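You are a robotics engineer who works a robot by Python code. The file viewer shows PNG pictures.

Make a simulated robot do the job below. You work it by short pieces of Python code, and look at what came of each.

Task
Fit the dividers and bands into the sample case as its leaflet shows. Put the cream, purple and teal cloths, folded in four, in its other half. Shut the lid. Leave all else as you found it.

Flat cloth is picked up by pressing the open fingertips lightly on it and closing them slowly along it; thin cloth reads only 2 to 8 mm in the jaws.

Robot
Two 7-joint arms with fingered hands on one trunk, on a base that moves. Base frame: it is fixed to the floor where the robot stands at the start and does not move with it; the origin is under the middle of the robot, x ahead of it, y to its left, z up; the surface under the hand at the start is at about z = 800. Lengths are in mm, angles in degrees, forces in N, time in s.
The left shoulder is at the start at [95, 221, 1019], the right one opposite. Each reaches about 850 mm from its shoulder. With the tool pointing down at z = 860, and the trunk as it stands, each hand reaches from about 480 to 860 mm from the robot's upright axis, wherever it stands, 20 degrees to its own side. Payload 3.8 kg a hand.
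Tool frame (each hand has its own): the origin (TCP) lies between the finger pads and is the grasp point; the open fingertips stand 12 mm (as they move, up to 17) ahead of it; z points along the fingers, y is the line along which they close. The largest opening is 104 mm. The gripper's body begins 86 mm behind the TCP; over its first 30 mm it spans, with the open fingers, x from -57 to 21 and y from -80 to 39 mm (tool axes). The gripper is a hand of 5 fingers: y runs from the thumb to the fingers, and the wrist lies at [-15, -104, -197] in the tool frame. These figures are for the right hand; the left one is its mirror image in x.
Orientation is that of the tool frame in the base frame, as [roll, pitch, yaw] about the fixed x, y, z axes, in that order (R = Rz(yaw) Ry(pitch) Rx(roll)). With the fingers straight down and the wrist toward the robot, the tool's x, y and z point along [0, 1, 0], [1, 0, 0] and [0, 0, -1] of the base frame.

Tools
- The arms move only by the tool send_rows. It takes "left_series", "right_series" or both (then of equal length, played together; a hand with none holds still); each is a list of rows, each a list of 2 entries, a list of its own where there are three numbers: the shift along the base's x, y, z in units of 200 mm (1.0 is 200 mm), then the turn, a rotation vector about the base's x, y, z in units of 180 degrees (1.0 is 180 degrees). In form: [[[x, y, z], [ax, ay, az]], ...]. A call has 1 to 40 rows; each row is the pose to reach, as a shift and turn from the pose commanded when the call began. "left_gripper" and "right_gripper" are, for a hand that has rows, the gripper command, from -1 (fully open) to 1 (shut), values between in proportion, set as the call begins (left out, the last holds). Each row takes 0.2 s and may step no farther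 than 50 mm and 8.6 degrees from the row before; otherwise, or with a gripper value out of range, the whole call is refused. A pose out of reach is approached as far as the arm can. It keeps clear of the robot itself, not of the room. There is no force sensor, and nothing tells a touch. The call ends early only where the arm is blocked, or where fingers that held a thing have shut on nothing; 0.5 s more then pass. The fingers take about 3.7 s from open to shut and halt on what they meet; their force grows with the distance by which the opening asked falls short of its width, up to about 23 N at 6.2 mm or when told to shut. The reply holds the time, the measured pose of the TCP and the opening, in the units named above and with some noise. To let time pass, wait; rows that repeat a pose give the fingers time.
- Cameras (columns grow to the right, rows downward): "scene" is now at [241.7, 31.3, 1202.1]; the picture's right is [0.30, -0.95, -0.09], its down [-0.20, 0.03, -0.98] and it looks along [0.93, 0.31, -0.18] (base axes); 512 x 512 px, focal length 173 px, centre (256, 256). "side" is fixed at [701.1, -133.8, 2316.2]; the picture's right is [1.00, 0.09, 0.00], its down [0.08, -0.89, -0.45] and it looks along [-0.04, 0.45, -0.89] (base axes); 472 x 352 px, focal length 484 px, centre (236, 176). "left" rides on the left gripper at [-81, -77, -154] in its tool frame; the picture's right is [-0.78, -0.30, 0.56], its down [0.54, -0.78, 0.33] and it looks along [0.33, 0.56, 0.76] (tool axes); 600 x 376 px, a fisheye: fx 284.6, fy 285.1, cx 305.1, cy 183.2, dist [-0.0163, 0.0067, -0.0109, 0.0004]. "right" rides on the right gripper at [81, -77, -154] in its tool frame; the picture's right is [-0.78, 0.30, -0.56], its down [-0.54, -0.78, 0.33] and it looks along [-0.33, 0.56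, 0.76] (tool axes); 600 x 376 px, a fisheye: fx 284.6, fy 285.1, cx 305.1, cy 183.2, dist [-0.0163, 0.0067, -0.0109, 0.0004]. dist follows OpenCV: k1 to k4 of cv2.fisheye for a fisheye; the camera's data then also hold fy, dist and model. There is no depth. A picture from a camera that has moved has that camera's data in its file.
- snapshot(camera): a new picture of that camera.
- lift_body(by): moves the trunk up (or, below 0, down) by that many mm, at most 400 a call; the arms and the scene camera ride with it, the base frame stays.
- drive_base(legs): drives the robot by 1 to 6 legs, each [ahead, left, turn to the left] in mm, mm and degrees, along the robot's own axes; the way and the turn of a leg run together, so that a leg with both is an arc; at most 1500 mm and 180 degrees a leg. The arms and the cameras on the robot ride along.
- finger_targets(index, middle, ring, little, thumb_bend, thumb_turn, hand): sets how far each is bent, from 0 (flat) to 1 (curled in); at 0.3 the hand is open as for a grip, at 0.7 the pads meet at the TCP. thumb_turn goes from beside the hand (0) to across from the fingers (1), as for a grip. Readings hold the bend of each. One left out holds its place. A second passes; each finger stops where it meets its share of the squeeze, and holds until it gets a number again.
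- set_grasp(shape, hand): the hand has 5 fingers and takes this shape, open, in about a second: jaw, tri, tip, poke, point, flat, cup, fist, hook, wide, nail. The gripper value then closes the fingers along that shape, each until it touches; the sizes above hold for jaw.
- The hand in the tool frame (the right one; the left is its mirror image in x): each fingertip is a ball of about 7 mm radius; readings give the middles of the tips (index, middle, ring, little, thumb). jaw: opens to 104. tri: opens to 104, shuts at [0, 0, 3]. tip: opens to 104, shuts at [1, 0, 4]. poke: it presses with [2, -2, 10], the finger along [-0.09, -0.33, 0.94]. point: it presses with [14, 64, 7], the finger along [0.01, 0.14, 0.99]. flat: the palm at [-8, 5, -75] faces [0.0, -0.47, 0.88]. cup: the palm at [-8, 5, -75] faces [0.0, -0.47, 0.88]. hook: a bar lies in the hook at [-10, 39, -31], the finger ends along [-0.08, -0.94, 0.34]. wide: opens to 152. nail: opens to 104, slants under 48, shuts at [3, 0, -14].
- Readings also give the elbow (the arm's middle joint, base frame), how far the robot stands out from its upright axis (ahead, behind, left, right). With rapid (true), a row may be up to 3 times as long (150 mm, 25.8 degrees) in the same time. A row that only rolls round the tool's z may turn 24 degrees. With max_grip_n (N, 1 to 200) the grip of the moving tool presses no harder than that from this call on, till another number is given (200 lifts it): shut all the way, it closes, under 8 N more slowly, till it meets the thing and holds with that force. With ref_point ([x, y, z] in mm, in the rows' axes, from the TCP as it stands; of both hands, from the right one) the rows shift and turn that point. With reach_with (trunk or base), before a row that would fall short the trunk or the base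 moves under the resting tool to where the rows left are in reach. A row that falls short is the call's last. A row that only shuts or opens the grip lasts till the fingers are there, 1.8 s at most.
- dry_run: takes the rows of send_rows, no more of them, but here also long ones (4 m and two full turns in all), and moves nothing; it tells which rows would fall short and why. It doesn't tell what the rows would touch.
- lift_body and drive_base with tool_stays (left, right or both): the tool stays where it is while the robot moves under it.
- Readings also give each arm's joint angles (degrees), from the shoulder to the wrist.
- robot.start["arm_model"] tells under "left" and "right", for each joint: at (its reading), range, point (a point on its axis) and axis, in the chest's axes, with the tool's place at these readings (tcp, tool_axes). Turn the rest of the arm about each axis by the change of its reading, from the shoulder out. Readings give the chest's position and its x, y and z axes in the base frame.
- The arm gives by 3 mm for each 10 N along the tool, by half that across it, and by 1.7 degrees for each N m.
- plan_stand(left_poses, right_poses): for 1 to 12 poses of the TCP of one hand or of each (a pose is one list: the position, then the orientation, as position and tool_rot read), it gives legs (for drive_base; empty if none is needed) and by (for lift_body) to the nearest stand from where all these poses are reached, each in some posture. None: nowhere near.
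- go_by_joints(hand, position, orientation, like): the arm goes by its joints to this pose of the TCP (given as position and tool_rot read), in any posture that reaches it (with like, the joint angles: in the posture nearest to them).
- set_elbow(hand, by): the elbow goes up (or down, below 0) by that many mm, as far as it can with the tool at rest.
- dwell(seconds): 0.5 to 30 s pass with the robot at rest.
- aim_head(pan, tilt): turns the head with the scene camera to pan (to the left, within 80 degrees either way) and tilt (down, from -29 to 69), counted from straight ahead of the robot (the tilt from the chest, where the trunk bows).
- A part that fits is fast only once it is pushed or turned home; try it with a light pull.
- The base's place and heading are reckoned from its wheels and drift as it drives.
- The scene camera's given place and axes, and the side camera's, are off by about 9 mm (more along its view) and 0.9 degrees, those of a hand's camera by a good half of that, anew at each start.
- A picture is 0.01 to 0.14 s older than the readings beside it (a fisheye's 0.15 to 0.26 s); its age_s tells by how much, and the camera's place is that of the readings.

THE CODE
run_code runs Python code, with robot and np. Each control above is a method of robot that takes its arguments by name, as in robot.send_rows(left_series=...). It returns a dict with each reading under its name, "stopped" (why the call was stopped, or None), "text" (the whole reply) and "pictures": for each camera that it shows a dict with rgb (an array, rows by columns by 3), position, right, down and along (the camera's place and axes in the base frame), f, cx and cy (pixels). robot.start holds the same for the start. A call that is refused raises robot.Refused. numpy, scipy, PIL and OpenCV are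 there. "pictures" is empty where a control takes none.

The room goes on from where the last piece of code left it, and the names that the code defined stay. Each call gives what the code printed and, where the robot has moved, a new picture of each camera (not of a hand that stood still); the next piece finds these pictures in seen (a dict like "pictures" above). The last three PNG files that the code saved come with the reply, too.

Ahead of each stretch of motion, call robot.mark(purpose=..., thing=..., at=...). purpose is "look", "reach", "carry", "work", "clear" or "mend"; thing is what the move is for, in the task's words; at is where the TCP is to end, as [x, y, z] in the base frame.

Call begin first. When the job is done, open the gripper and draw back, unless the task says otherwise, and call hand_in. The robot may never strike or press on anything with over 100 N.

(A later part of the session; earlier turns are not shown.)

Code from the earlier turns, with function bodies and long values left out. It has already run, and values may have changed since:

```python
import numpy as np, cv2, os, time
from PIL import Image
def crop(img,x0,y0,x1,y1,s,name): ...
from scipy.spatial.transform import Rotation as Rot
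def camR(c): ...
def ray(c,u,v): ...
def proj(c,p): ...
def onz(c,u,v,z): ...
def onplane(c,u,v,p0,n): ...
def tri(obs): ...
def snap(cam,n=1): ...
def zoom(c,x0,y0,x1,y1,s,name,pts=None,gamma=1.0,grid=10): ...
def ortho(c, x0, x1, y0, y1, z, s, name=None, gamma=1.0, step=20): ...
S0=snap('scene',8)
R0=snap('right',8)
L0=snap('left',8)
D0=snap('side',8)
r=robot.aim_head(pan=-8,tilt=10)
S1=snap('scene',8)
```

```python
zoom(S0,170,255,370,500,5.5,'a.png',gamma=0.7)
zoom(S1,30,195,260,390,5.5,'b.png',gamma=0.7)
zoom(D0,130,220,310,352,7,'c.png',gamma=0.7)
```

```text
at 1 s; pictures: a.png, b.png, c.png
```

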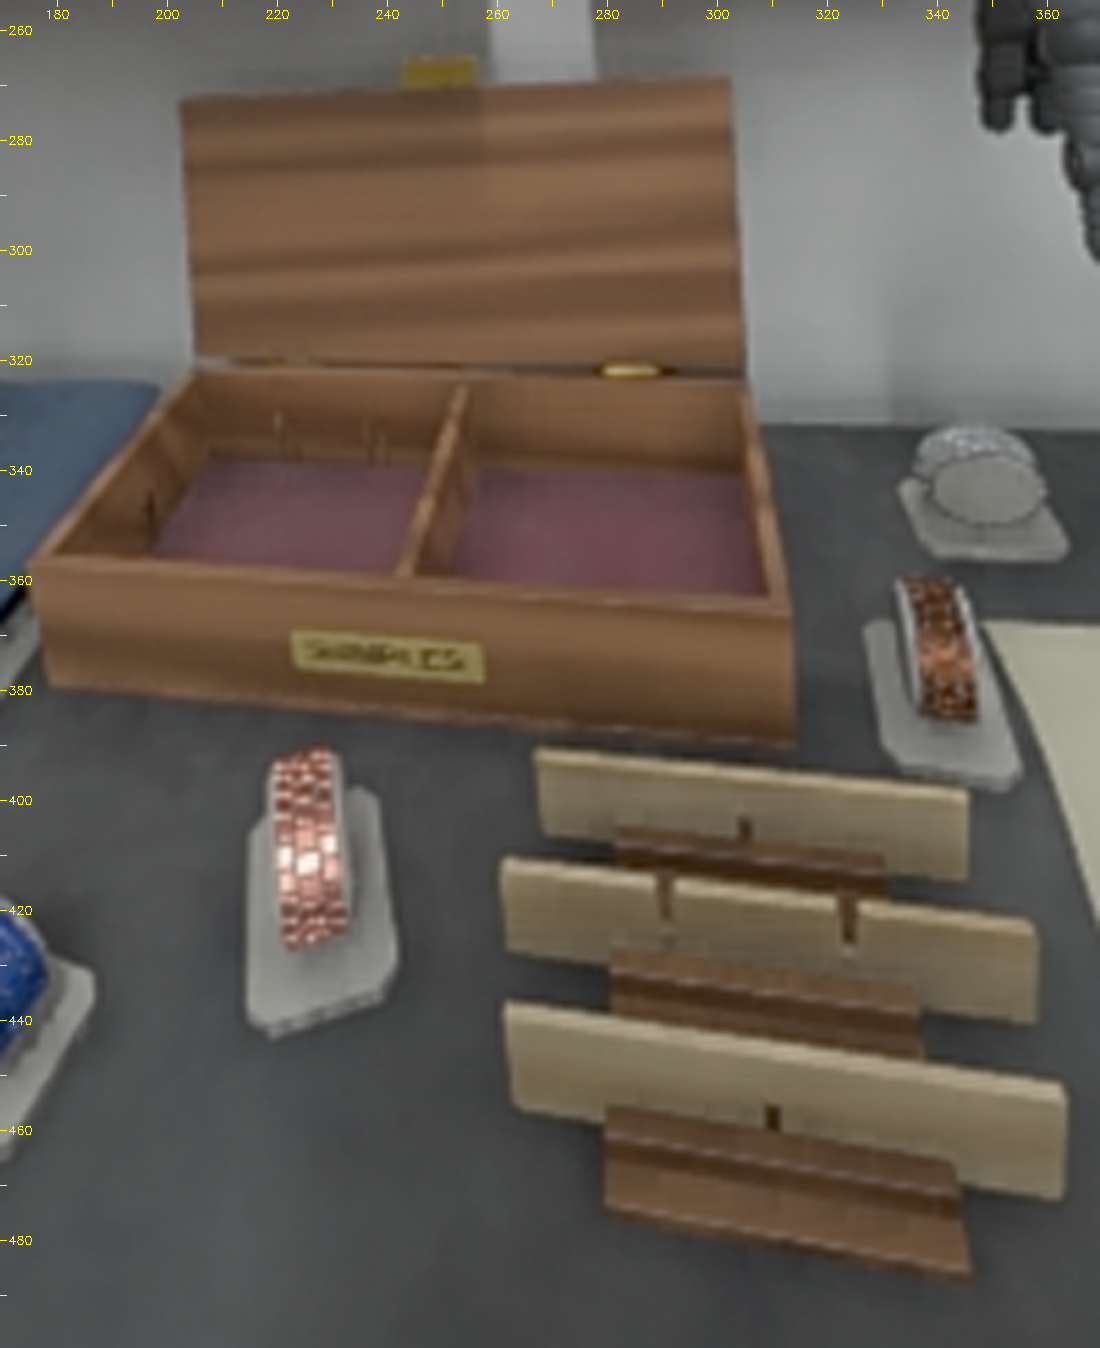

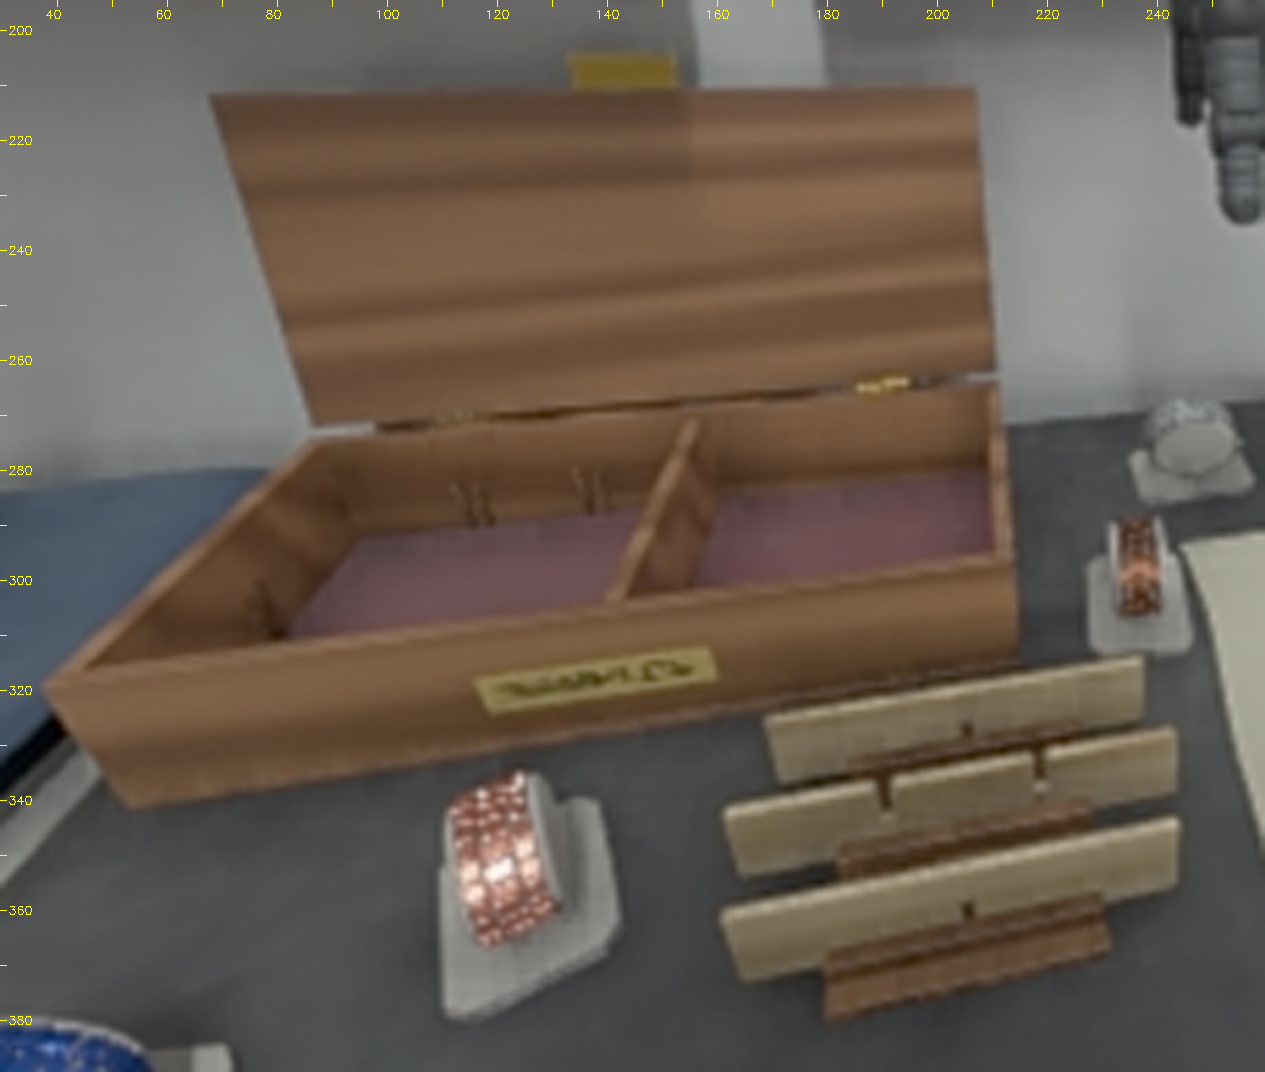

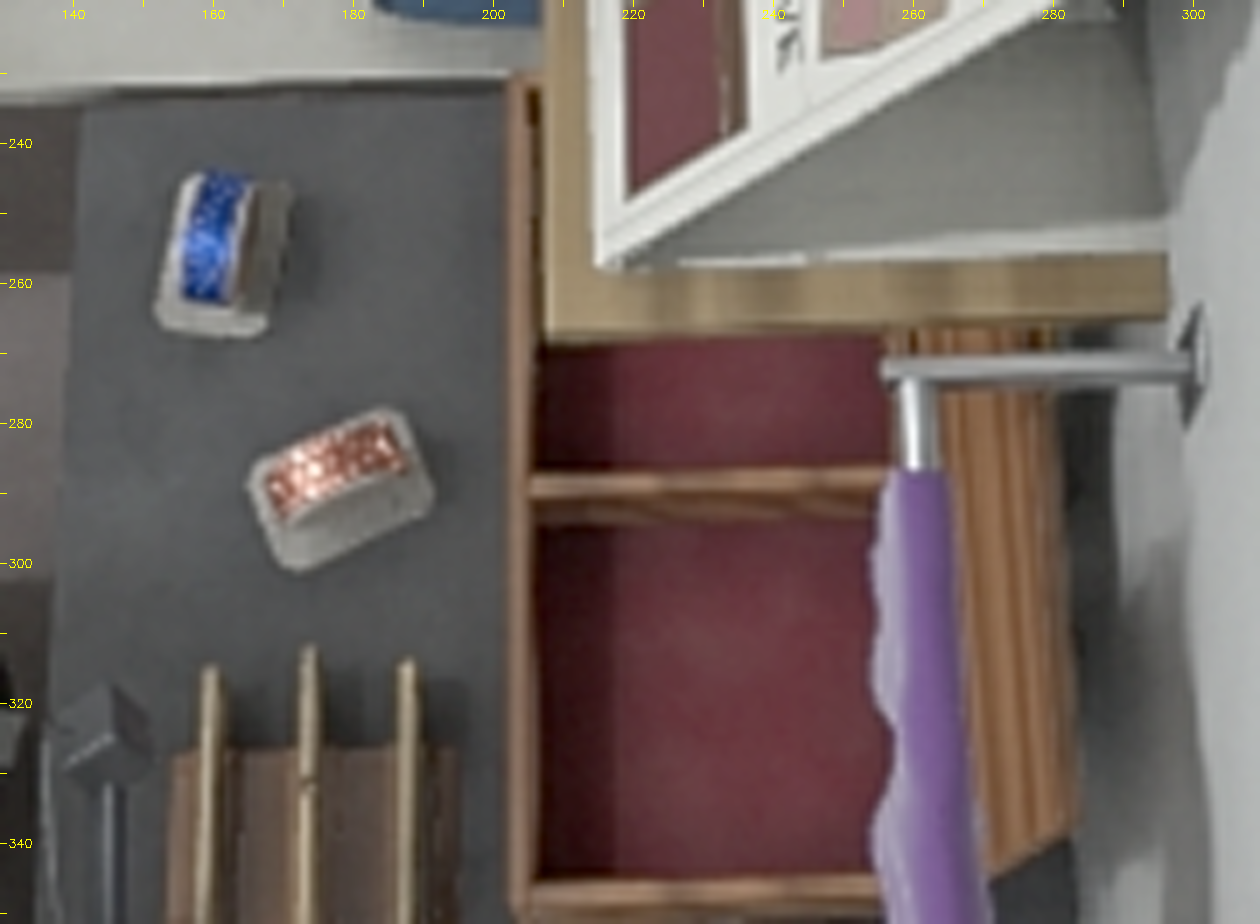

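```python
from scipy.optimize import least_squares
def Z(x0,y0,s,d): return {k:(x0+v[0]/s-.5,y0+v[1]/s-.5) for k,v in d.items()}
OB={}
OB['S0']=Z(170,255,5.5,dict(FL=(30,565),FR=(791,607),BR=(746,380),BL=(195,372),bFL=(48,686),bFR=(797,746),lidL=(180,100),lidR=(730,76),hR=(630,371),d1L=(535,750),d1R=(969,790),d2L=(500,859),d2R=(1036,923),d3L=(504,1003),d3R=(1066,1086),rkL=(604,1214),rkR=(971,1281),cBL=(984,622),lTL=(291,630),lTR=(483,638),lBR=(484,683),lBL=(293,670),tab=(439,58)))
OB['S0'].update(Z(90,115,6,dict(shFRt=(918,620),shFRb=(918,660),shBRt=(1006,630),lfBR=(884,611),lfTR=(906,85),lfTL=(192,227))))
OB['S0'].update(dict(pBL=(275,246),tBR=(481,240)))
OB['S1']=Z(30,195,5.5,dict(FL=(44,685),FR=(1014,560),BR=(998,382),BL=(312,440),bFL=(126,810),bFR=(1020,660),lidL=(210,95),lidR=(975,87),hR=(883,385),d1L=(764,717),d1R=(1143,657),d2L=(722,808),d2R=(1175,728),d3L=(720,913),d3R=(1179,818),rkL=(826,1022),rkR=(1111,951),cBL=(1181,544),lTL=(473,678),lTR=(711,647),lBR=(717,680),lBL=(484,714),tab=(622,54)))
OB['S1'].update(Z(0,0,2.4,dict(shFRt=(272,313),shFRb=(276,341),shBRt=(355,345),lfBR=(247,303),pBL=(412,436),tBR=(806,459),cFL=(637,894),railL=(354,285),pTL=(390,280),tTR=(848,335))))
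OB['R0']=Z(0,0,3.2,dict(FR=(535,680),BR=(685,372),BL=(165,97),bFR=(518,722),lidR=(881,70),hR=(570,301),hL=(243,125),d1L=(272,695),d1R=(602,857),d2L=(219,778),d2R=(587,956),d3L=(198,881),d3R=(543,1042),rkL=(262,955),rkR=(463,1047),cBL=(746,669),cFL=(586,1140),lTL=(122,479),lBR=(266,584)))
OB['R0'].update(Z(300,0,3.2,dict(tBR=(656,629),tTR=(908,532))))
OB['L0']=Z(290,0,3.8,dict(FL=(443,712),FR=(976,245),BR=(732,87),BL=(247,463),bFL=(483,766),lidL=(19,211),hR=(645,138),hL=(346,378),d1L=(925,460),d1R=(1086,287),d2L=(975,535),d2R=(1147,333),d3L=(1047,596),lTL=(690,548),lTR=(822,434),lBR=(820,462),lBL=(694,572),rkL=(1095,622)))
OB['D0']=Z(130,220,7,dict(FL=(510,75),FR=(512,905),d1L=(407,660),d2L=(310,647),d3L=(211,667),shFRb=(548,343),lfBR=(598,268),railL=(885,370),pTL=(915,470)))
OB['D0'].update(Z(0,0,2.6,dict(lfTR=(755,560),lfTL=(711,108))))
CAM=dict(S0=S0,S1=S1,R0=R0,L0=L0,D0=D0)
def corr(c,x):
    R=camR(c); R2=R@Rot.from_rotvec(np.radians(x[3:6])).as_matrix()
    d=dict(c); d['position']=c['position']+R@x[:3]; d['right'],d['down'],d['along']=R2.T; return d
names=sorted({k for o in OB.values() for k in o if sum(k in oo for oo in OB.values())>1})
X0=np.array([tri([(CAM[c],*OB[c][n]) for c in OB if n in OB[c]])[0] for n in names])
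grp=dict(S=0,R=1,L=2,D=3); sig=[(6,.6),(3.5,.4),(3.5,.4),(6,.6)]
def res(x):
    cs=x[:24].reshape(4,6); X=x[24:].reshape(-1,3); out=[]
    for c in OB:
        cc=corr(CAM[c],cs[grp[c[0]]]); idx=[i for i,n in enumerate(names) if n in OB[c]]
        out+=list(((proj(cc,X[idx])-np.array([OB[c][names[i]] for i in idx]))/0.5).ravel())
    for g in range(4): out+=list(cs[g,:3]/sig[g][0])+list(cs[g,3:]/sig[g][1])
    zs=[X[names.index(n),2] for n in ('bFL','bFR','rkL','rkR')]; out+=list((np.array(zs)-np.mean(zs))/1.)
    zs=[X[names.index(n),2] for n in ('FL','FR','BL','BR')]; out+=list((np.array(zs)-np.mean(zs))/.3)
    zs=[X[names.index(n),2] for n in ('d1L','d1R','d2L','d2R','d3L','d3R')]; out+=list((np.array(zs)-np.mean(zs))/.5)
    return np.array(out)
sol=least_squares(res,np.r_[np.zeros(24),X0.ravel()],loss='soft_l1')
CS=sol.x[:24].reshape(4,6); print(np.round(CS,2)); PT=dict(zip(names,sol.x[24:].reshape(-1,3)))
for n in names: print(n,np.round(PT[n],1),[ (c,np.round(proj(corr(CAM[c],CS[grp[c[0]]]),PT[n])-OB[c][n],1).tolist()) for c in OB if n in OB[c]])
def toolR(rpy): return Rot.from_euler('xyz',rpy,degrees=True).as_matrix()
st=robot.start
for h,c,nm,g in (('right',R0,'a.png',1),('left',L0,'b.png',2)):
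    tips=np.array(st[h+'_position'])+np.array(st[h+'_fingertips'])@toolR(st[h+'_tool_rot']).T
    zoom(c,200,110,420,360,5,nm,pts=np.r_[proj(c,tips),proj(corr(c,CS[g]),tips)],gamma=0.6)
    print(np.round(proj(c,tips),1),np.round(proj(corr(c,CS[g]),tips),1))
```

```text
[[ 8.98  2.35 -9.9   0.28  0.52 -0.01]
 [-0.24  2.53 -3.39 -0.21 -0.62 -0.38]
 [-1.09  2.09  0.14 -0.43  0.07 -1.25]
 [ 0.18  3.29 -3.35 -0.18  0.19  0.43]]
BL [720.6 395.2 874.2] [('S0', [-0.3, -0.7]), ('S1', [-0.1, -0.1]), ('R0', [0.2, -0.3]), ('L0', [0.9, 0.3])]
BR [760.3  43.7 874.2] [('S0', [0.5, -0.2]), ('S1', [0.0, 0.1]), ('R0', [-0.3, 0.4]), ('L0', [-0.9, -0.3])]
FL [550.7 375.5 874.3] [('S0', [-0.2, -0.1]), ('S1', [0.2, 0.1]), ('L0', [0.0, 0.2]), ('D0', [0.2, 0.1])]
FR [593.9  23.  874.3] [('S0', [0.1, 0.1]), ('S1', [-0.3, -0.6]), ('R0', [-0.2, 2.1]), ('L0', [-0.9, -0.1]), ('D0', [0.5, 0.1])]
bFL [547.1 374.6 808. ] [('S0', [0.2, 0.3]), ('S1', [-0.1, 0.1]), ('L0', [-0.1, -0.2])]
bFR [592.6  23.  807.9] [('S0', [-0.0, -0.2]), ('S1', [0.1, 0.4]), ('R0', [-0.0, -0.0])]
cBL [678.2 -64.3 805.8] [('S0', [-0.2, -0.1]), ('S1', [-0.1, 0.2]), ('R0', [0.2, 0.1])]
cFL [430.2 -86.5 805.9] [('S1', [0.1, -0.0]), ('R0', [-0.1, -0.0])]
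d1L [534.  120.5 846.9] [('S0', [0.2, -0.1]), ('S1', [0.1, -0.0]), ('R0', [-0.0, -0.2]), ('L0', [0.1, 0.3]), ('D0', [-0.1, 0.0])]
d1R [552.  -35.9 846.9] [('S0', [-0.1, 0.1]), ('S1', [-0.1, -0.0]), ('R0', [0.2, 0.0]), ('L0', [-0.0, 0.2])]
d2L [491.9 123.3 846.8] [('S0', [0.1, -0.1]), ('S1', [0.1, 0.1]), ('R0', [-0.2, -0.4]), ('L0', [0.8, -0.1]), ('D0', [-0.2, -0.3])]
d2R [511.2 -47.7 846.9] [('S0', [-0.2, -0.0]), ('S1', [-0.0, -0.0]), ('R0', [0.3, -0.2]), ('L0', [0.6, 0.3])]
d3L [451.  111.2 846.8] [('S0', [-0.2, 0.4]), ('S1', [-0.1, -0.1]), ('R0', [0.1, -0.5]), ('L0', [0.8, -0.6]), ('D0', [-0.3, -0.3])]
d3R [469.2 -45.4 847. ] [('S0', [-0.2, 0.3]), ('S1', [-0.3, 0.1]), ('R0', [0.5, -0.1])]
hL [732.5 330.1 875.4] [('R0', [-0.1, 0.3]), ('L0', [-0.2, -0.2])]
hR [757.3 111.5 875.7] [('S0', [0.4, -0.2]), ('S1', [-0.0, 0.2]), ('R0', [-0.0, -0.4]), ('L0', [0.3, 0.3])]
lBL [561.1 243.4 831.9] [('S0', [0.1, -0.2]), ('S1', [0.0, 0.1]), ('L0', [0.0, 0.1])]
lBR [573.6 155.8 829.5] [('S0', [-0.2, 0.2]), ('S1', [-0.3, 0.1]), ('R0', [0.1, 0.3]), ('L0', [-0.3, -0.9])]
lTL [563.8 242.8 850.3] [('S0', [0.2, -0.1]), ('S1', [0.4, 0.0]), ('R0', [-0.5, 0.0]), ('L0', [-0.1, 0.1])]
lTR [574.  154.2 849.7] [('S0', [-0.1, 1.3]), ('S1', [-0.2, -0.1]), ('L0', [-0.1, -0.5])]
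lfBR [ 624.1  185.6 1225.2] [('S0', [-0.6, -0.2]), ('S1', [0.1, 0.1]), ('D0', [0.0, 0.2])]
lfTL [ 718.8  617.7 1482.6] [('S0', [0.1, 0.0]), ('D0', [-0.0, -0.0])]
lfTR [ 772.1  203.6 1482. ] [('S0', [0.3, 0.0]), ('D0', [-0.1, -0.2])]
lidL [ 760.8  403.1 1046.9] [('S0', [-0.0, -0.2]), ('S1', [0.1, -0.1]), ('L0', [0.0, 0.1])]
lidR [ 802.    47.5 1046.8] [('S0', [0.3, -0.1]), ('S1', [0.2, 0.1]), ('R0', [-0.2, -0.1])]
pBL [ 718.   116.8 1135.7] [('S0', [-0.1, 0.2]), ('S1', [0.1, -0.1])]
pTL [ 732.2  118.2 1265.2] [('S1', [0.0, 0.0]), ('D0', [-0.0, -0.0])]
railL [ 721.4  147.6 1257.3] [('S1', [-0.7, -0.0]), ('D0', [0.1, 1.5])]
rkL [434.   79.1 807.8] [('S0', [0.4, -0.1]), ('S1', [-0.2, -0.4]), ('R0', [0.0, 0.4]), ('L0', [-0.5, 0.6])]
rkR [445.9 -18.7 807.5] [('S0', [0.6, -0.2]), ('S1', [-0.3, 0.1]), ('R0', [-0.2, 0.0])]
shBRt [ 821.5  192.2 1219.1] [('S0', [0.2, -0.3]), ('S1', [-0.1, 0.2])]
shFRb [ 608.4  165.7 1202.8] [('S0', [0.1, 0.5]), ('S1', [0.1, -0.3]), ('D0', [-0.0, -0.1])]
shFRt [ 612.   165.4 1219.1] [('S0', [0.0, -0.0]), ('S1', [-0.0, 0.0])]
tBR [ 779.3 -363.8 1116.3] [('S0', [-0.4, 0.0]), ('S1', [0.4, 1.4]), ('R0', [0.4, 0.1])]
tTR [ 791.5 -384.6 1263.4] [('S1', [0.1, -0.5]), ('R0', [-0.4, 0.0])]
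tab [ 788.9  226.7 1064.4] [('S0', [0.0, -0.0]), ('S1', [-0.0, 0.0])]
[[319.4 166.6]
 [335.1 179.2]
 [353.3 188.9]
 [382.5 193. ]
 [275.2 319.7]] [[322.7 162.6]
 [338.1 175.3]
 [355.9 185. ]
 [384.7 189.2]
 [278.  312.5]]
[[292.1 166.7]
 [276.6 177.9]
 [258.1 186.4]
 [228.5 191.6]
 [337.7 318. ]] [[293.6 161.6]
 [277.8 172.6]
 [259.  180.7]
 [229.4 185.3]
 [336.5 313.6]]
at 1 s; pictures: a.png, b.png
```

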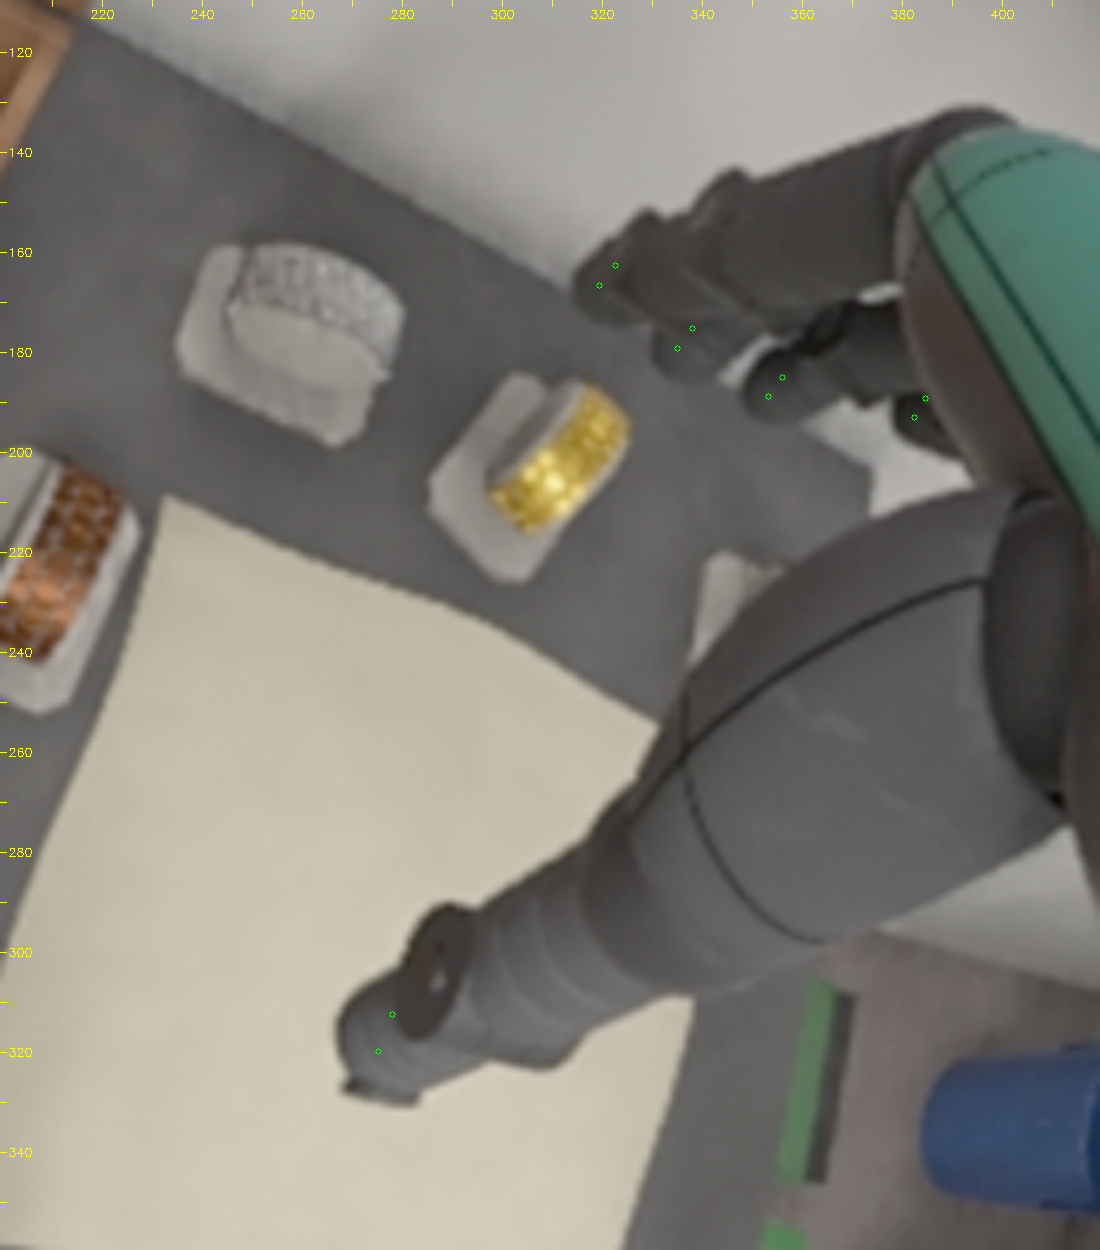

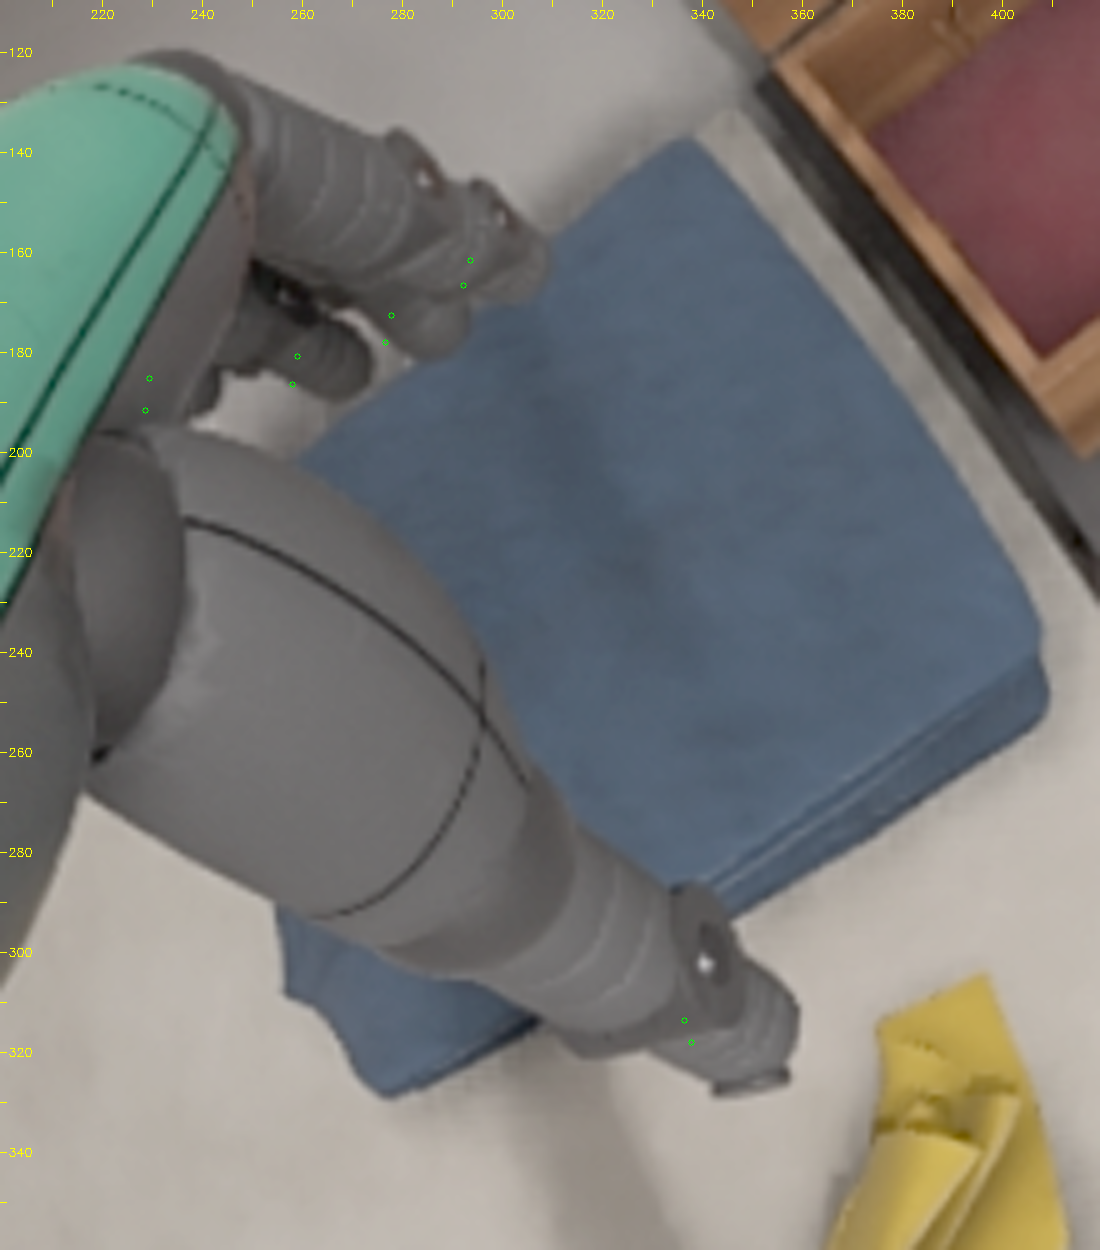

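```python
TIPOBS={'R0':{0:(323.3,165.7),1:(338.1,177.5),2:(355.9,186.7),4:(277.7,316.5)},'L0':{0:(300.9,161.5),1:(285.7,173.3),2:(266.1,181.9),4:(348.3,314.9)}}
def tipsW(r,h): return np.array(r[h+'_position'])+np.array(r[h+'_fingertips'])@toolR(r[h+'_tool_rot']).T
def shift(c,p0,e):  # true tool = told tool moved by e (world shift, world turn about p0)
    Rr=Rot.from_rotvec(np.radians(e[3:6])).as_matrix(); d=dict(c)
    d['position']=p0+e[:3]+Rr@(c['position']-p0)
    for k in('right','down','along'): d[k]=Rr@c[k]
    return d
sig=[(5.5,.52),(3,.3),(3,.3),(5.5,.52)]
def cam_of(c,cs,he):
    cc=corr(CAM[c],cs[grp[c[0]]])
    if c=='R0': cc=shift(cc,np.array(st['right_position']),he[0])
    if c=='L0': cc=shift(cc,np.array(st['left_position']),he[1])
    return cc
def res(x):
    cs=x[:24].reshape(4,6); he=x[24:36].reshape(2,6); X=x[36:].reshape(-1,3); out=[]
    for c in OB:
        cc=cam_of(c,cs,he); idx=[i for i,n in enumerate(names) if n in OB[c]]
        out+=list(((proj(cc,X[idx])-np.array([OB[c][names[i]] for i in idx]))/0.4).ravel())
    for c,h in(('R0','right'),('L0','left')):
        T=tipsW(st,h); cc=corr(CAM[c],cs[grp[c[0]]])
        for i,uv in TIPOBS[c].items(): out+=list((proj(cc,T[i])-uv)/1.2)
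    for g in range(4): out+=list(cs[g,:3]/sig[g][0])+list(cs[g,3:]/sig[g][1])
    out+=list((he/np.array([2.2,2.2,2.2,.3,.3,.3])).ravel())
    zs=[X[names.index(n),2] for n in ('bFL','bFR','rkL','rkR')]; out+=list((np.array(zs)-np.mean(zs))/1.)
    zs=[X[names.index(n),2] for n in ('FL','FR','BL','BR')]; out+=list((np.array(zs)-np.mean(zs))/.3)
    zs=[X[names.index(n),2] for n in ('d1L','d1R','d2L','d2R','d3L','d3R')]; out+=list((np.array(zs)-np.mean(zs))/.5)
    return np.array(out)
sol=least_squares(res,np.r_[CS.ravel(),np.zeros(12),np.array([PT[n] for n in names]).ravel()],loss='soft_l1',f_scale=2)
CS=sol.x[:24].reshape(4,6); HE=sol.x[24:36].reshape(2,6); print(np.round(CS,2),np.round(HE,2)); PT=dict(zip(names,sol.x[36:].reshape(-1,3)))
np.set_printoptions(precision=1,suppress=True,linewidth=160)
for n in names: print(n,PT[n])
CC={c:cam_of(c,CS,HE) for c in CAM}
# side profile of the left hand from S0, on the tool's x=0 plane
def toolview(c,p,R,xo,y0,y1,z0,z1,s,name,gamma=0.6):
    ys=y0+(np.arange(int((y1-y0)*s))+.5)/s; zs=z0+(np.arange(int((z1-z0)*s))+.5)/s
    Zz,Y=np.meshgrid(zs,ys,indexing='ij'); Pp=np.asarray(p)+np.stack([np.full_like(Y,xo),Y,Zz],-1)@R.T
    uv=proj(c,Pp).astype(np.float32); im=cv2.remap(c['rgb'],uv[...,0],uv[...,1],cv2.INTER_CUBIC); im=((im/255.)**gamma*255).astype(np.uint8)
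    for y in range(int(np.ceil(y0/20))*20,int(y1),20):
        cv2.putText(im,str(y),(int((y-y0)*s)-10,14),0,0.4,(255,255,0),1)
        for z in range(int(np.ceil(z0/20))*20,int(z1),20):
            cv2.circle(im,(int((y-y0)*s),int((z-z0)*s)),1,(255,0,0),-1); cv2.putText(im,str(z),(2,int((z-z0)*s)+4),0,0.4,(255,255,0),1)
    Image.fromarray(im).save(name)
toolview(CC['S0'],st['left_position'],toolR(st['left_tool_rot']),0,-140,110,-220,40,4,'a.png')
zoom(S0,290,90,512,310,5,'b.png',gamma=0.6)
zoom(D0,0,100,200,260,6,'c.png',gamma=0.7)
```

```text
[[ 8.15  3.1  -9.29  0.31  0.41 -0.01]
 [-0.88  1.06 -1.69 -0.08 -0.42 -0.21]
 [-6.81  2.14  1.7  -0.33  0.   -0.63]
 [ 0.22  2.37 -8.12 -0.08  0.29  0.32]] [[-0.75  0.94  0.31  0.12  0.21  0.18]
 [-1.32 -0.89 -1.1  -0.39  0.11  0.53]]
BL [724.  400.3 871.6]
BR [763.9  45.9 871.6]
FL [552.8 380.  871.7]
FR [596.7  25.  871.6]
bFL [549.1 379.  805. ]
bFR [595.   25.  805.1]
cBL [681.2 -62.8 803.1]
cFL [431.8 -85.4 803. ]
d1L [536.  122.9 844.2]
d1R [554.2 -34.5 844.3]
d2L [493.8 125.7 844. ]
d2R [513.2 -46.3 844.3]
d3L [452.5 113.5 844.1]
d3R [470.9 -44.1 844.4]
hL [735.8 334.4 872.9]
hR [761.  114.2 873. ]
lBL [563.3 246.9 828.9]
lBR [575.8 158.6 826.4]
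lTL [566.  246.3 847.5]
lTR [576.4 157.  847.2]
lfBR [ 625.9  187.9 1224.8]
lfTL [ 720.1  622.4 1483.8]
lfTR [ 774.   205.9 1482.7]
lidL [ 764.2  407.9 1045.7]
lidR [ 805.9   49.5 1045.3]
pBL [ 721.5  119.5 1134.9]
pTL [ 734.4  120.3 1265.1]
railL [ 723.7  150.3 1257.2]
rkL [435.4  81.1 805. ]
rkR [447.6 -17.2 804.5]
shBRt [ 825.2  195.4 1218.9]
shFRb [ 610.1  167.9 1202.4]
shFRt [ 614.6  168.1 1218.8]
tBR [ 781.5 -362.5 1115.6]
tTR [ 794.  -384.  1262.7]
tab [ 792.3  230.1 1063.2]
at 1 s; pictures: a.png, b.png, c.png
```

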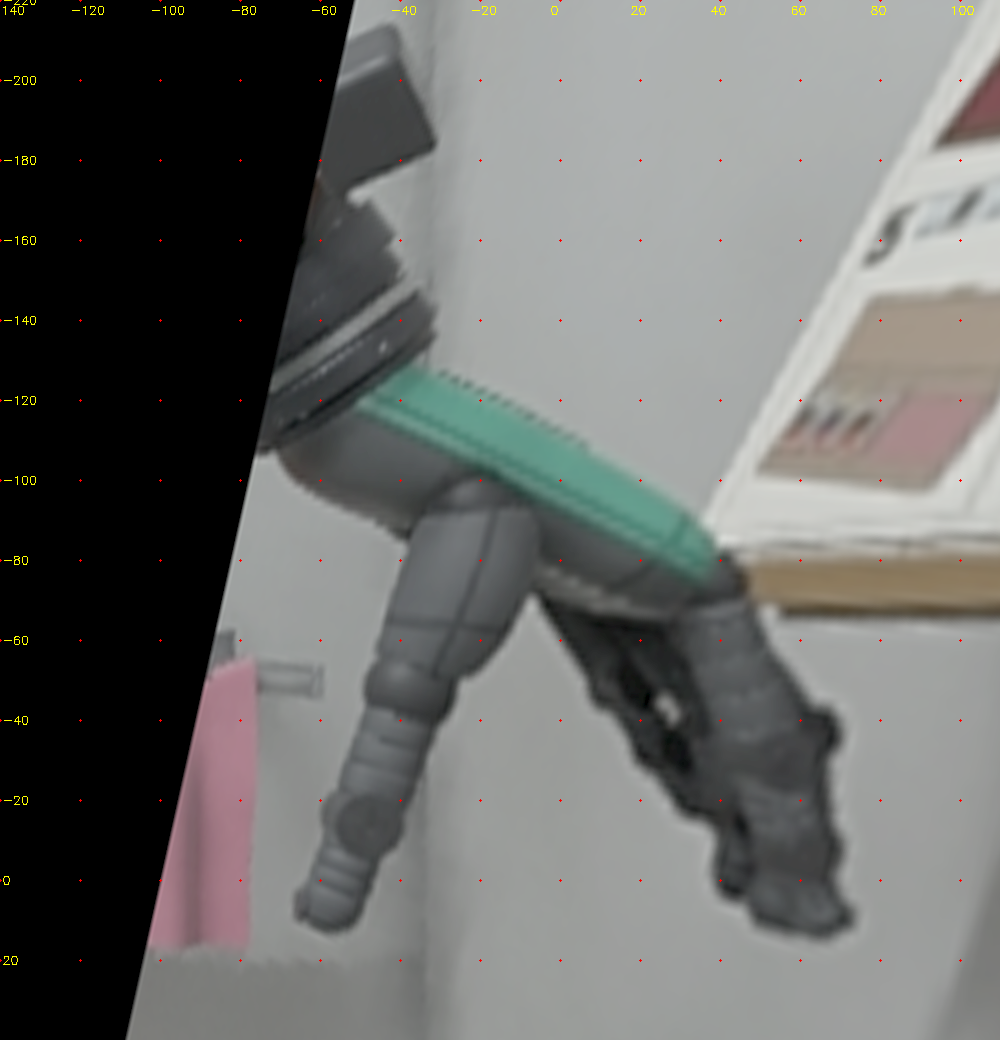

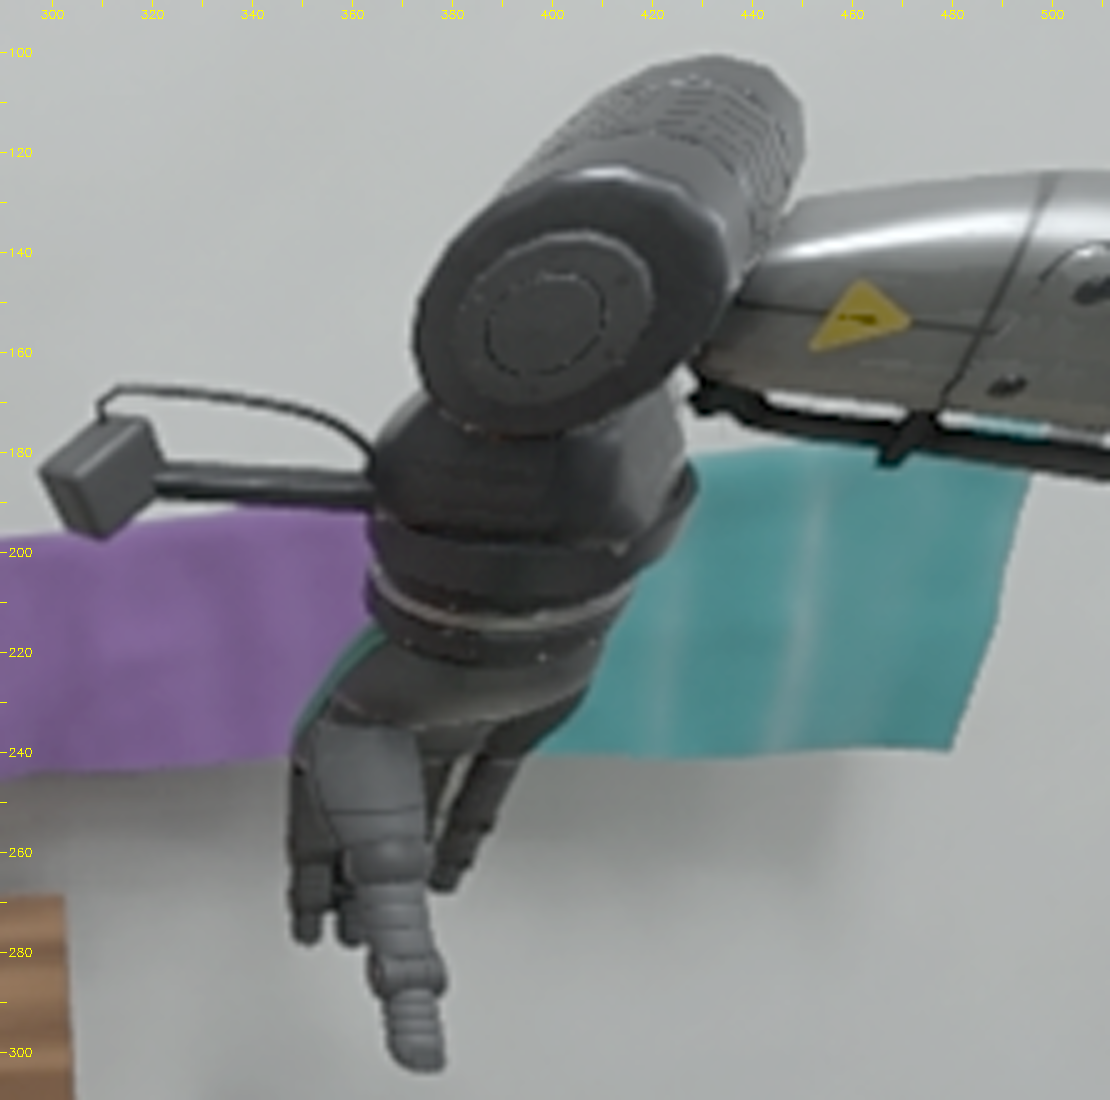

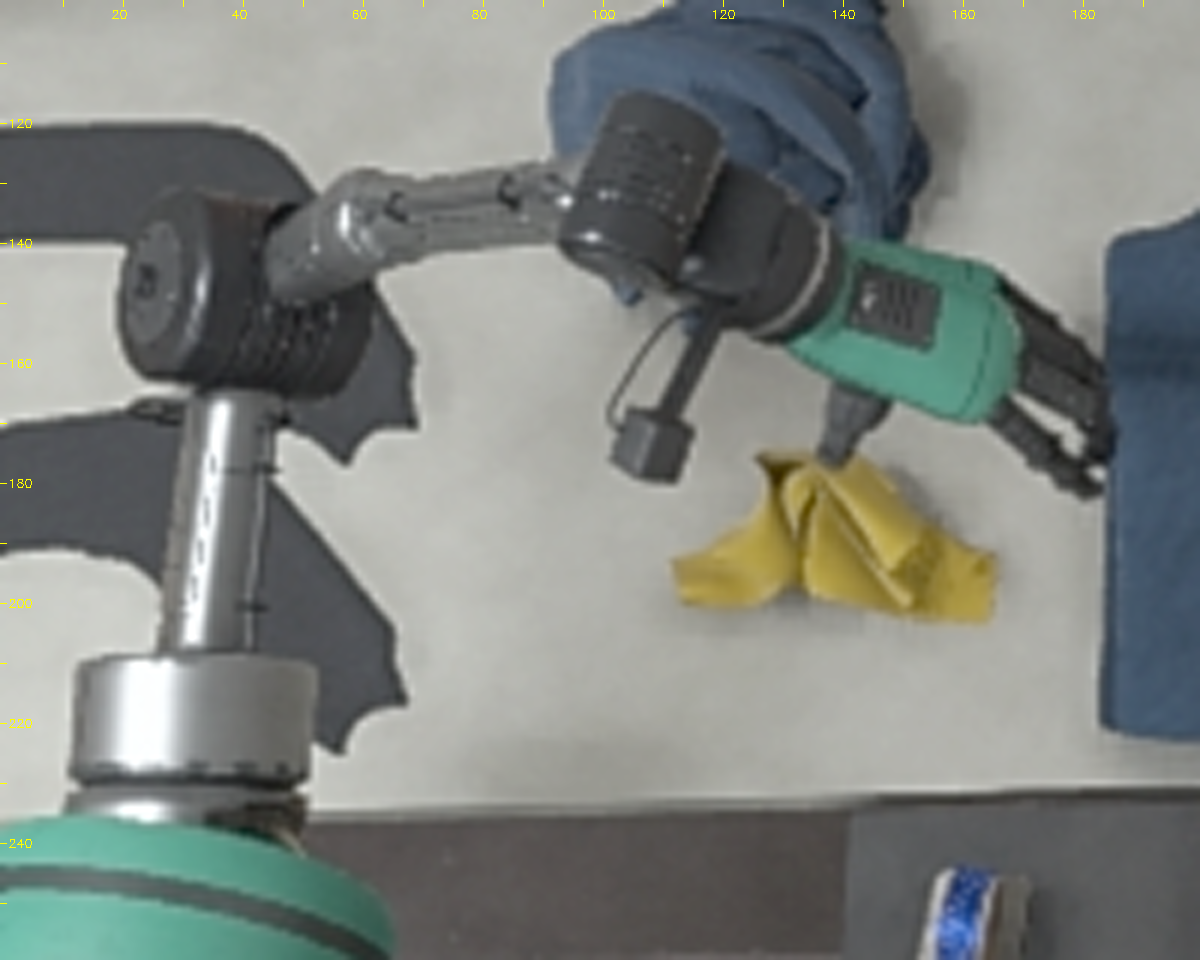

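```python
AM=robot.start['arm_model']
def fk(h,q,r=None,chest=None):
    m=AM[h]; R=np.eye(3); t=np.zeros(3); pts=[]; axs=[]
    for i in range(7):
        p=R@np.array(m['point'][i])+t; a=R@np.array(m['axis'][i]); a/=np.linalg.norm(a); pts.append(p); axs.append(a)
        Ri=Rot.from_rotvec(a*np.radians(q[i]-m['at'][i])).as_matrix(); R=Ri@R; t=Ri@(t-p)+p
    tcp=R@np.array(m['tcp'])+t; TR=R@np.array(m['tool_axes']).T
    cp,cR=chest if chest is not None else (np.array(r['chest position']),np.array(r['chest axes']).T)
    return cp+cR@tcp,cR@TR,cp+np.array(pts)@cR.T,np.array(axs)@cR.T
def ik(h,p,R,q0,chest,w=0.02):
    rg=np.array(AM[h]['range']); mid=rg.mean(1); half=(rg[:,1]-rg[:,0])/2
    def f(q):
        a,b,_,_=fk(h,q,chest=chest)
        return np.r_[a-p,Rot.from_matrix(b@R.T).as_rotvec()*300,w*(q-q0)*0.2,0.5*((q-mid)/half)**5]
    s=least_squares(f,np.clip(q0,rg[:,0]+1,rg[:,1]-1),bounds=(rg[:,0],rg[:,1]))
    return s.x,np.linalg.norm(s.fun[:6])
def chest_of(r,dx=0,dy=0): return (np.array(r['chest position'])+[dx,dy,0],np.array(r['chest axes']).T)
TH=6.5
def Rz(d): return Rot.from_euler('z',d,degrees=True).as_matrix()
def ori(yaw,lean=0,tilt=0):
    # yaw: heading of tool y (0 = wrist toward robot); lean about tool y (+: tool z toward tool +x); tilt about tool x (+: tool z toward tool +y)
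    R0_=np.array([[0,1,0],[1,0,0],[0,0,-1.]]).T
    return Rz(yaw)@R0_@Rot.from_euler('y',lean,degrees=True).as_matrix()@Rot.from_euler('x',-tilt,degrees=True).as_matrix()
qL=np.array(st['left_joint angles']); qR=np.array(st['right_joint angles'])
print(fk('left',qL,st)[0], ori(0), toolR(st['left_tool_rot']))
tests={'longpick':([503,40,838],ori(TH)),'longput':([650,300,840],ori(TH)),
 'x1pick':([545,44,838],ori(TH,10)),'x3pick':([462,35,838],ori(TH,10)),'xputL':([648,330,840],ori(TH-90,10)),
 'rose':([495,205,850],ori(-60,20)),'blue':([425,305,850],ori(0,20)),'cellBL':([683,358,855],ori(TH-90,20)),
 'brown':([635,-38,850],ori(-90,20)),'silver':([755,-80,850],ori(TH,20)),'gold':([768,-180,850],ori(-105,20)),'black':([755,-295,850],ori(-90,20))}
for dx,dy in((0,0),(0,-100),(40,-100),(60,-150)):
    print(dx,dy)
    for k,(p,R) in tests.items():
        q,e=ik('left',np.array(p,float),R,qL,chest_of(st,dx,dy)); print('  ',k,q,round(e,1),fk('left',q,chest=chest_of(st,dx,dy))[2][3])
print(onz(CC['D0'],133,320,150),onz(CC['D0'],100,295,150),onz(CC['D0'],100,295,300),onz(CC['D0'],141,234,803),onz(CC['D0'],20,236,803),onz(CC['D0'],137,345,803))
print(onz(CC['S1'],398,355,803),onz(CC['S1'],306.5,263,803),onz(CC['S1'],0,470,803))
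```

```text
[ 442.2  432.1 1133.9] [[ 0.  1.  0.]
 [ 1.  0.  0.]
 [ 0.  0. -1.]] [[ 0.  1.  0.]
 [ 1. -0. -0.]
 [ 0.  0. -1.]]
0 0
   longpick [-48.9 147.   70.7 122.5  66.  -78.3  99.9] 0.0 [ 337.3  356.9 1114.7]
   longput [-31.7 128.6  38.6  96.6  82.5 -44.7  53.7] 0.0 [ 259.   437.9 1130.3]
   x1pick [-66.  147.   86.2 113.9  57.2 -92.   83.5] 20.0 [ 354.6  355.6 1047. ]
   x3pick [ -66.   147.    87.6  127.4   59.5 -100.3   94.5] 18.2 [ 354.6  355.5 1047.7]
   xputL [ 81.2  45.3 -36.   61.8  91.1 -92.8 -78.1] 0.0 [301.1 416.6 944.4]
   rose [ -5.4 110.6  22.4 132.4  88.3 -36.4  -9.2] 0.0 [ 164.3  490.6 1113. ]
   blue [-52.3  92.7  75.8 144.   56.3 -87.2  50.2] 17.8 [ 137.5  511.6 1027.1]
   cellBL [ 82.4  43.8 -31.6  56.8  86.7 -88.9 -87.7] 0.0 [306.5 412.2 948.1]
   brown [-66.  147.   84.   90.5 102.9 -43.6 -42.8] 32.6 [ 354.7  355.6 1045.9]
   silver [-66.  147.   84.5  96.4  51.4 -68.9  67.8] 206.9 [ 354.7  355.6 1046.1]
   gold [-66.  147.   81.   87.5 119.5 -31.6 -70.2] 211.2 [ 354.8  355.8 1044.3]
   black [-66.  147.   81.1  96.7  93.8 -22.7 -32.9] 282.4 [ 354.8  355.8 1044.4]
0 -100
   longpick [-31.1 131.7  50.6 131.   66.8 -65.4  92.7] 0.0 [ 265.8  324.2 1145. ]
   longput [-26.5 122.8  29.3  88.7  94.2 -39.3  33.4] 0.0 [ 231.9  358.9 1123.9]
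   x1pick [-40.4 138.8  58.5 119.4  67.3 -74.3  84.1] 0.0 [ 303.4  294.6 1132. ]
   x3pick [-34.5 136.6  57.4 135.7  68.4 -79.5  95.3] 0.0 [ 285.5  303.9 1147.7]
   xputL [ 91.9  44.5 -39.1  36.8  89.3 -98.9 -96.7] 0.0 [314.6 312.6 981.9]
   rose [  9.8  73.3  18.8 125.9  85.9 -67.  -36.1] 0.0 [113.  403.7 941.4]
   blue [-12.9  62.   44.1 141.7  48.7 -89.5  18.4] 0.0 [ 53.3 388.7 905.6]
   cellBL [ 100.    38.3  -31.    19.1   77.5  -94.9 -112. ] 0.0 [ 335.2  290.  1013.5]
   brown [-53.  142.7  66.4  87.3 126.3 -41.9 -61.9] 0.0 [ 333.4  276.8 1091.2]
   silver [-66.  147.   84.2  90.7  52.3 -72.1  61.9] 139.5 [ 354.7  255.6 1046. ]
   gold [-66.  147.   81.   79.6 124.8 -39.6 -78.4] 148.7 [ 354.8  255.8 1044.3]
   black [-66.  147.   81.2  91.5 101.2 -27.4 -42.2] 207.1 [ 354.8  255.8 1044.4]
40 -100
   longpick [-26.8 129.5  48.6 139.   66.3 -67.5  97.3] 0.0 [ 290.8  332.3 1150.8]
   longput [-16.3 116.   22.7  99.   87.2 -41.8  37.8] 0.0 [ 234.7  378.6 1119.1]
   x1pick [-36.5 136.8  56.7 127.8  67.5 -76.1  89.1] 0.0 [ 330.4  303.3 1141.1]
   x3pick [-31.6 135.8  57.1 143.1  69.8 -81.6 100.6] 0.0 [ 316.8  307.  1155.7]
   xputL [ 80.1  55.  -35.   57.1  96.5 -97.5 -88.7] 0.0 [307.6 350.7 957.4]
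   rose [  0.2  63.3  32.3 133.5  83.2 -75.2 -36.8] 0.0 [124.3 389.2 899.8]
   blue [-55.9  65.   82.4 144.   60.4 -76.3  23.9] 18.5 [ 43.2 398.2 987.5]
   cellBL [ 83.   52.  -30.6  49.5  91.3 -94.3 -99. ] 0.0 [320.1 342.1 963.1]
   brown [-48.1 138.2  62.5  98.5 122.9 -38.1 -55.6] 0.0 [ 354.8  296.4 1104.1]
   silver [-66.  147.   84.9  94.7  52.7 -76.9  64.3] 120.5 [ 394.7  255.6 1046.4]
   gold [-66.  147.   81.6  82.4 122.5 -40.7 -74.5] 122.9 [ 394.8  255.8 1044.7]
   black [-66.  147.   81.7  94.6  97.6 -28.6 -37.1] 186.0 [ 394.8  255.8 1044.7]
60 -150
   longpick [-35.2 110.   56.4 144.   61.9 -75.1  84. ] 4.5 [ 263.   337.1 1080.8]
   longput [ 47.3  70.6 -14.7  97.6  62.9 -73.   19.1] 0.0 [231.7 344.2 943.1]
   x1pick [-24.6 128.6  44.  134.8  66.5 -71.1  86.3] 0.0 [ 303.5  286.8 1152.1]
   x3pick [-45.7 120.5  69.3 144.   65.5 -90.7  87.3] 27.2 [ 313.2  308.9 1087.4]
   xputL [  82.2   58.1  -36.6   50.7   97.9 -100.4  -95.8] 0.0 [318.5 309.8 968.5]
   rose [ -5.8  55.9  44.  131.   86.7 -81.8 -47.1] 0.0 [116.9 324.6 875.9]
   blue [-38.   50.2  71.8 144.   58.8 -80.3   6.7] 3.6 [ 24.  313.4 917.7]
   cellBL [  87.    54.   -32.2   40.5   91.5  -97.6 -106.9] 0.0 [336.8 298.1 978.2]
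   brown [-42.2 129.7  56.3 104.6 126.4 -38.5 -61.6] 0.0 [ 340.7  280.3 1108.6]
   silver [-66.  147.   85.1  93.5  53.2 -80.8  62.3] 78.0 [ 414.7  205.6 1046.4]
   gold [-66.  147.   82.1  79.  124.2 -46.4 -77.3] 81.3 [ 414.8  205.7 1044.9]
   black [-66.  147.   82.1  93.2  99.7 -32.4 -39.5] 138.9 [ 414.8  205.7 1044.9]
[224.8 199.2 150. ] [ 58.2 293.6 150. ] [102.7 263.7 300. ] [344.2 373.4 803. ] [-52.5 331.4 803. ] [393.3  26.6 803. ]
[ 433.1 -399.1  803. ] [ 869.2 -358.3  803. ] [351.1 286.3 803. ]
at 1 s; pictures: none, as the robot has not moved
```

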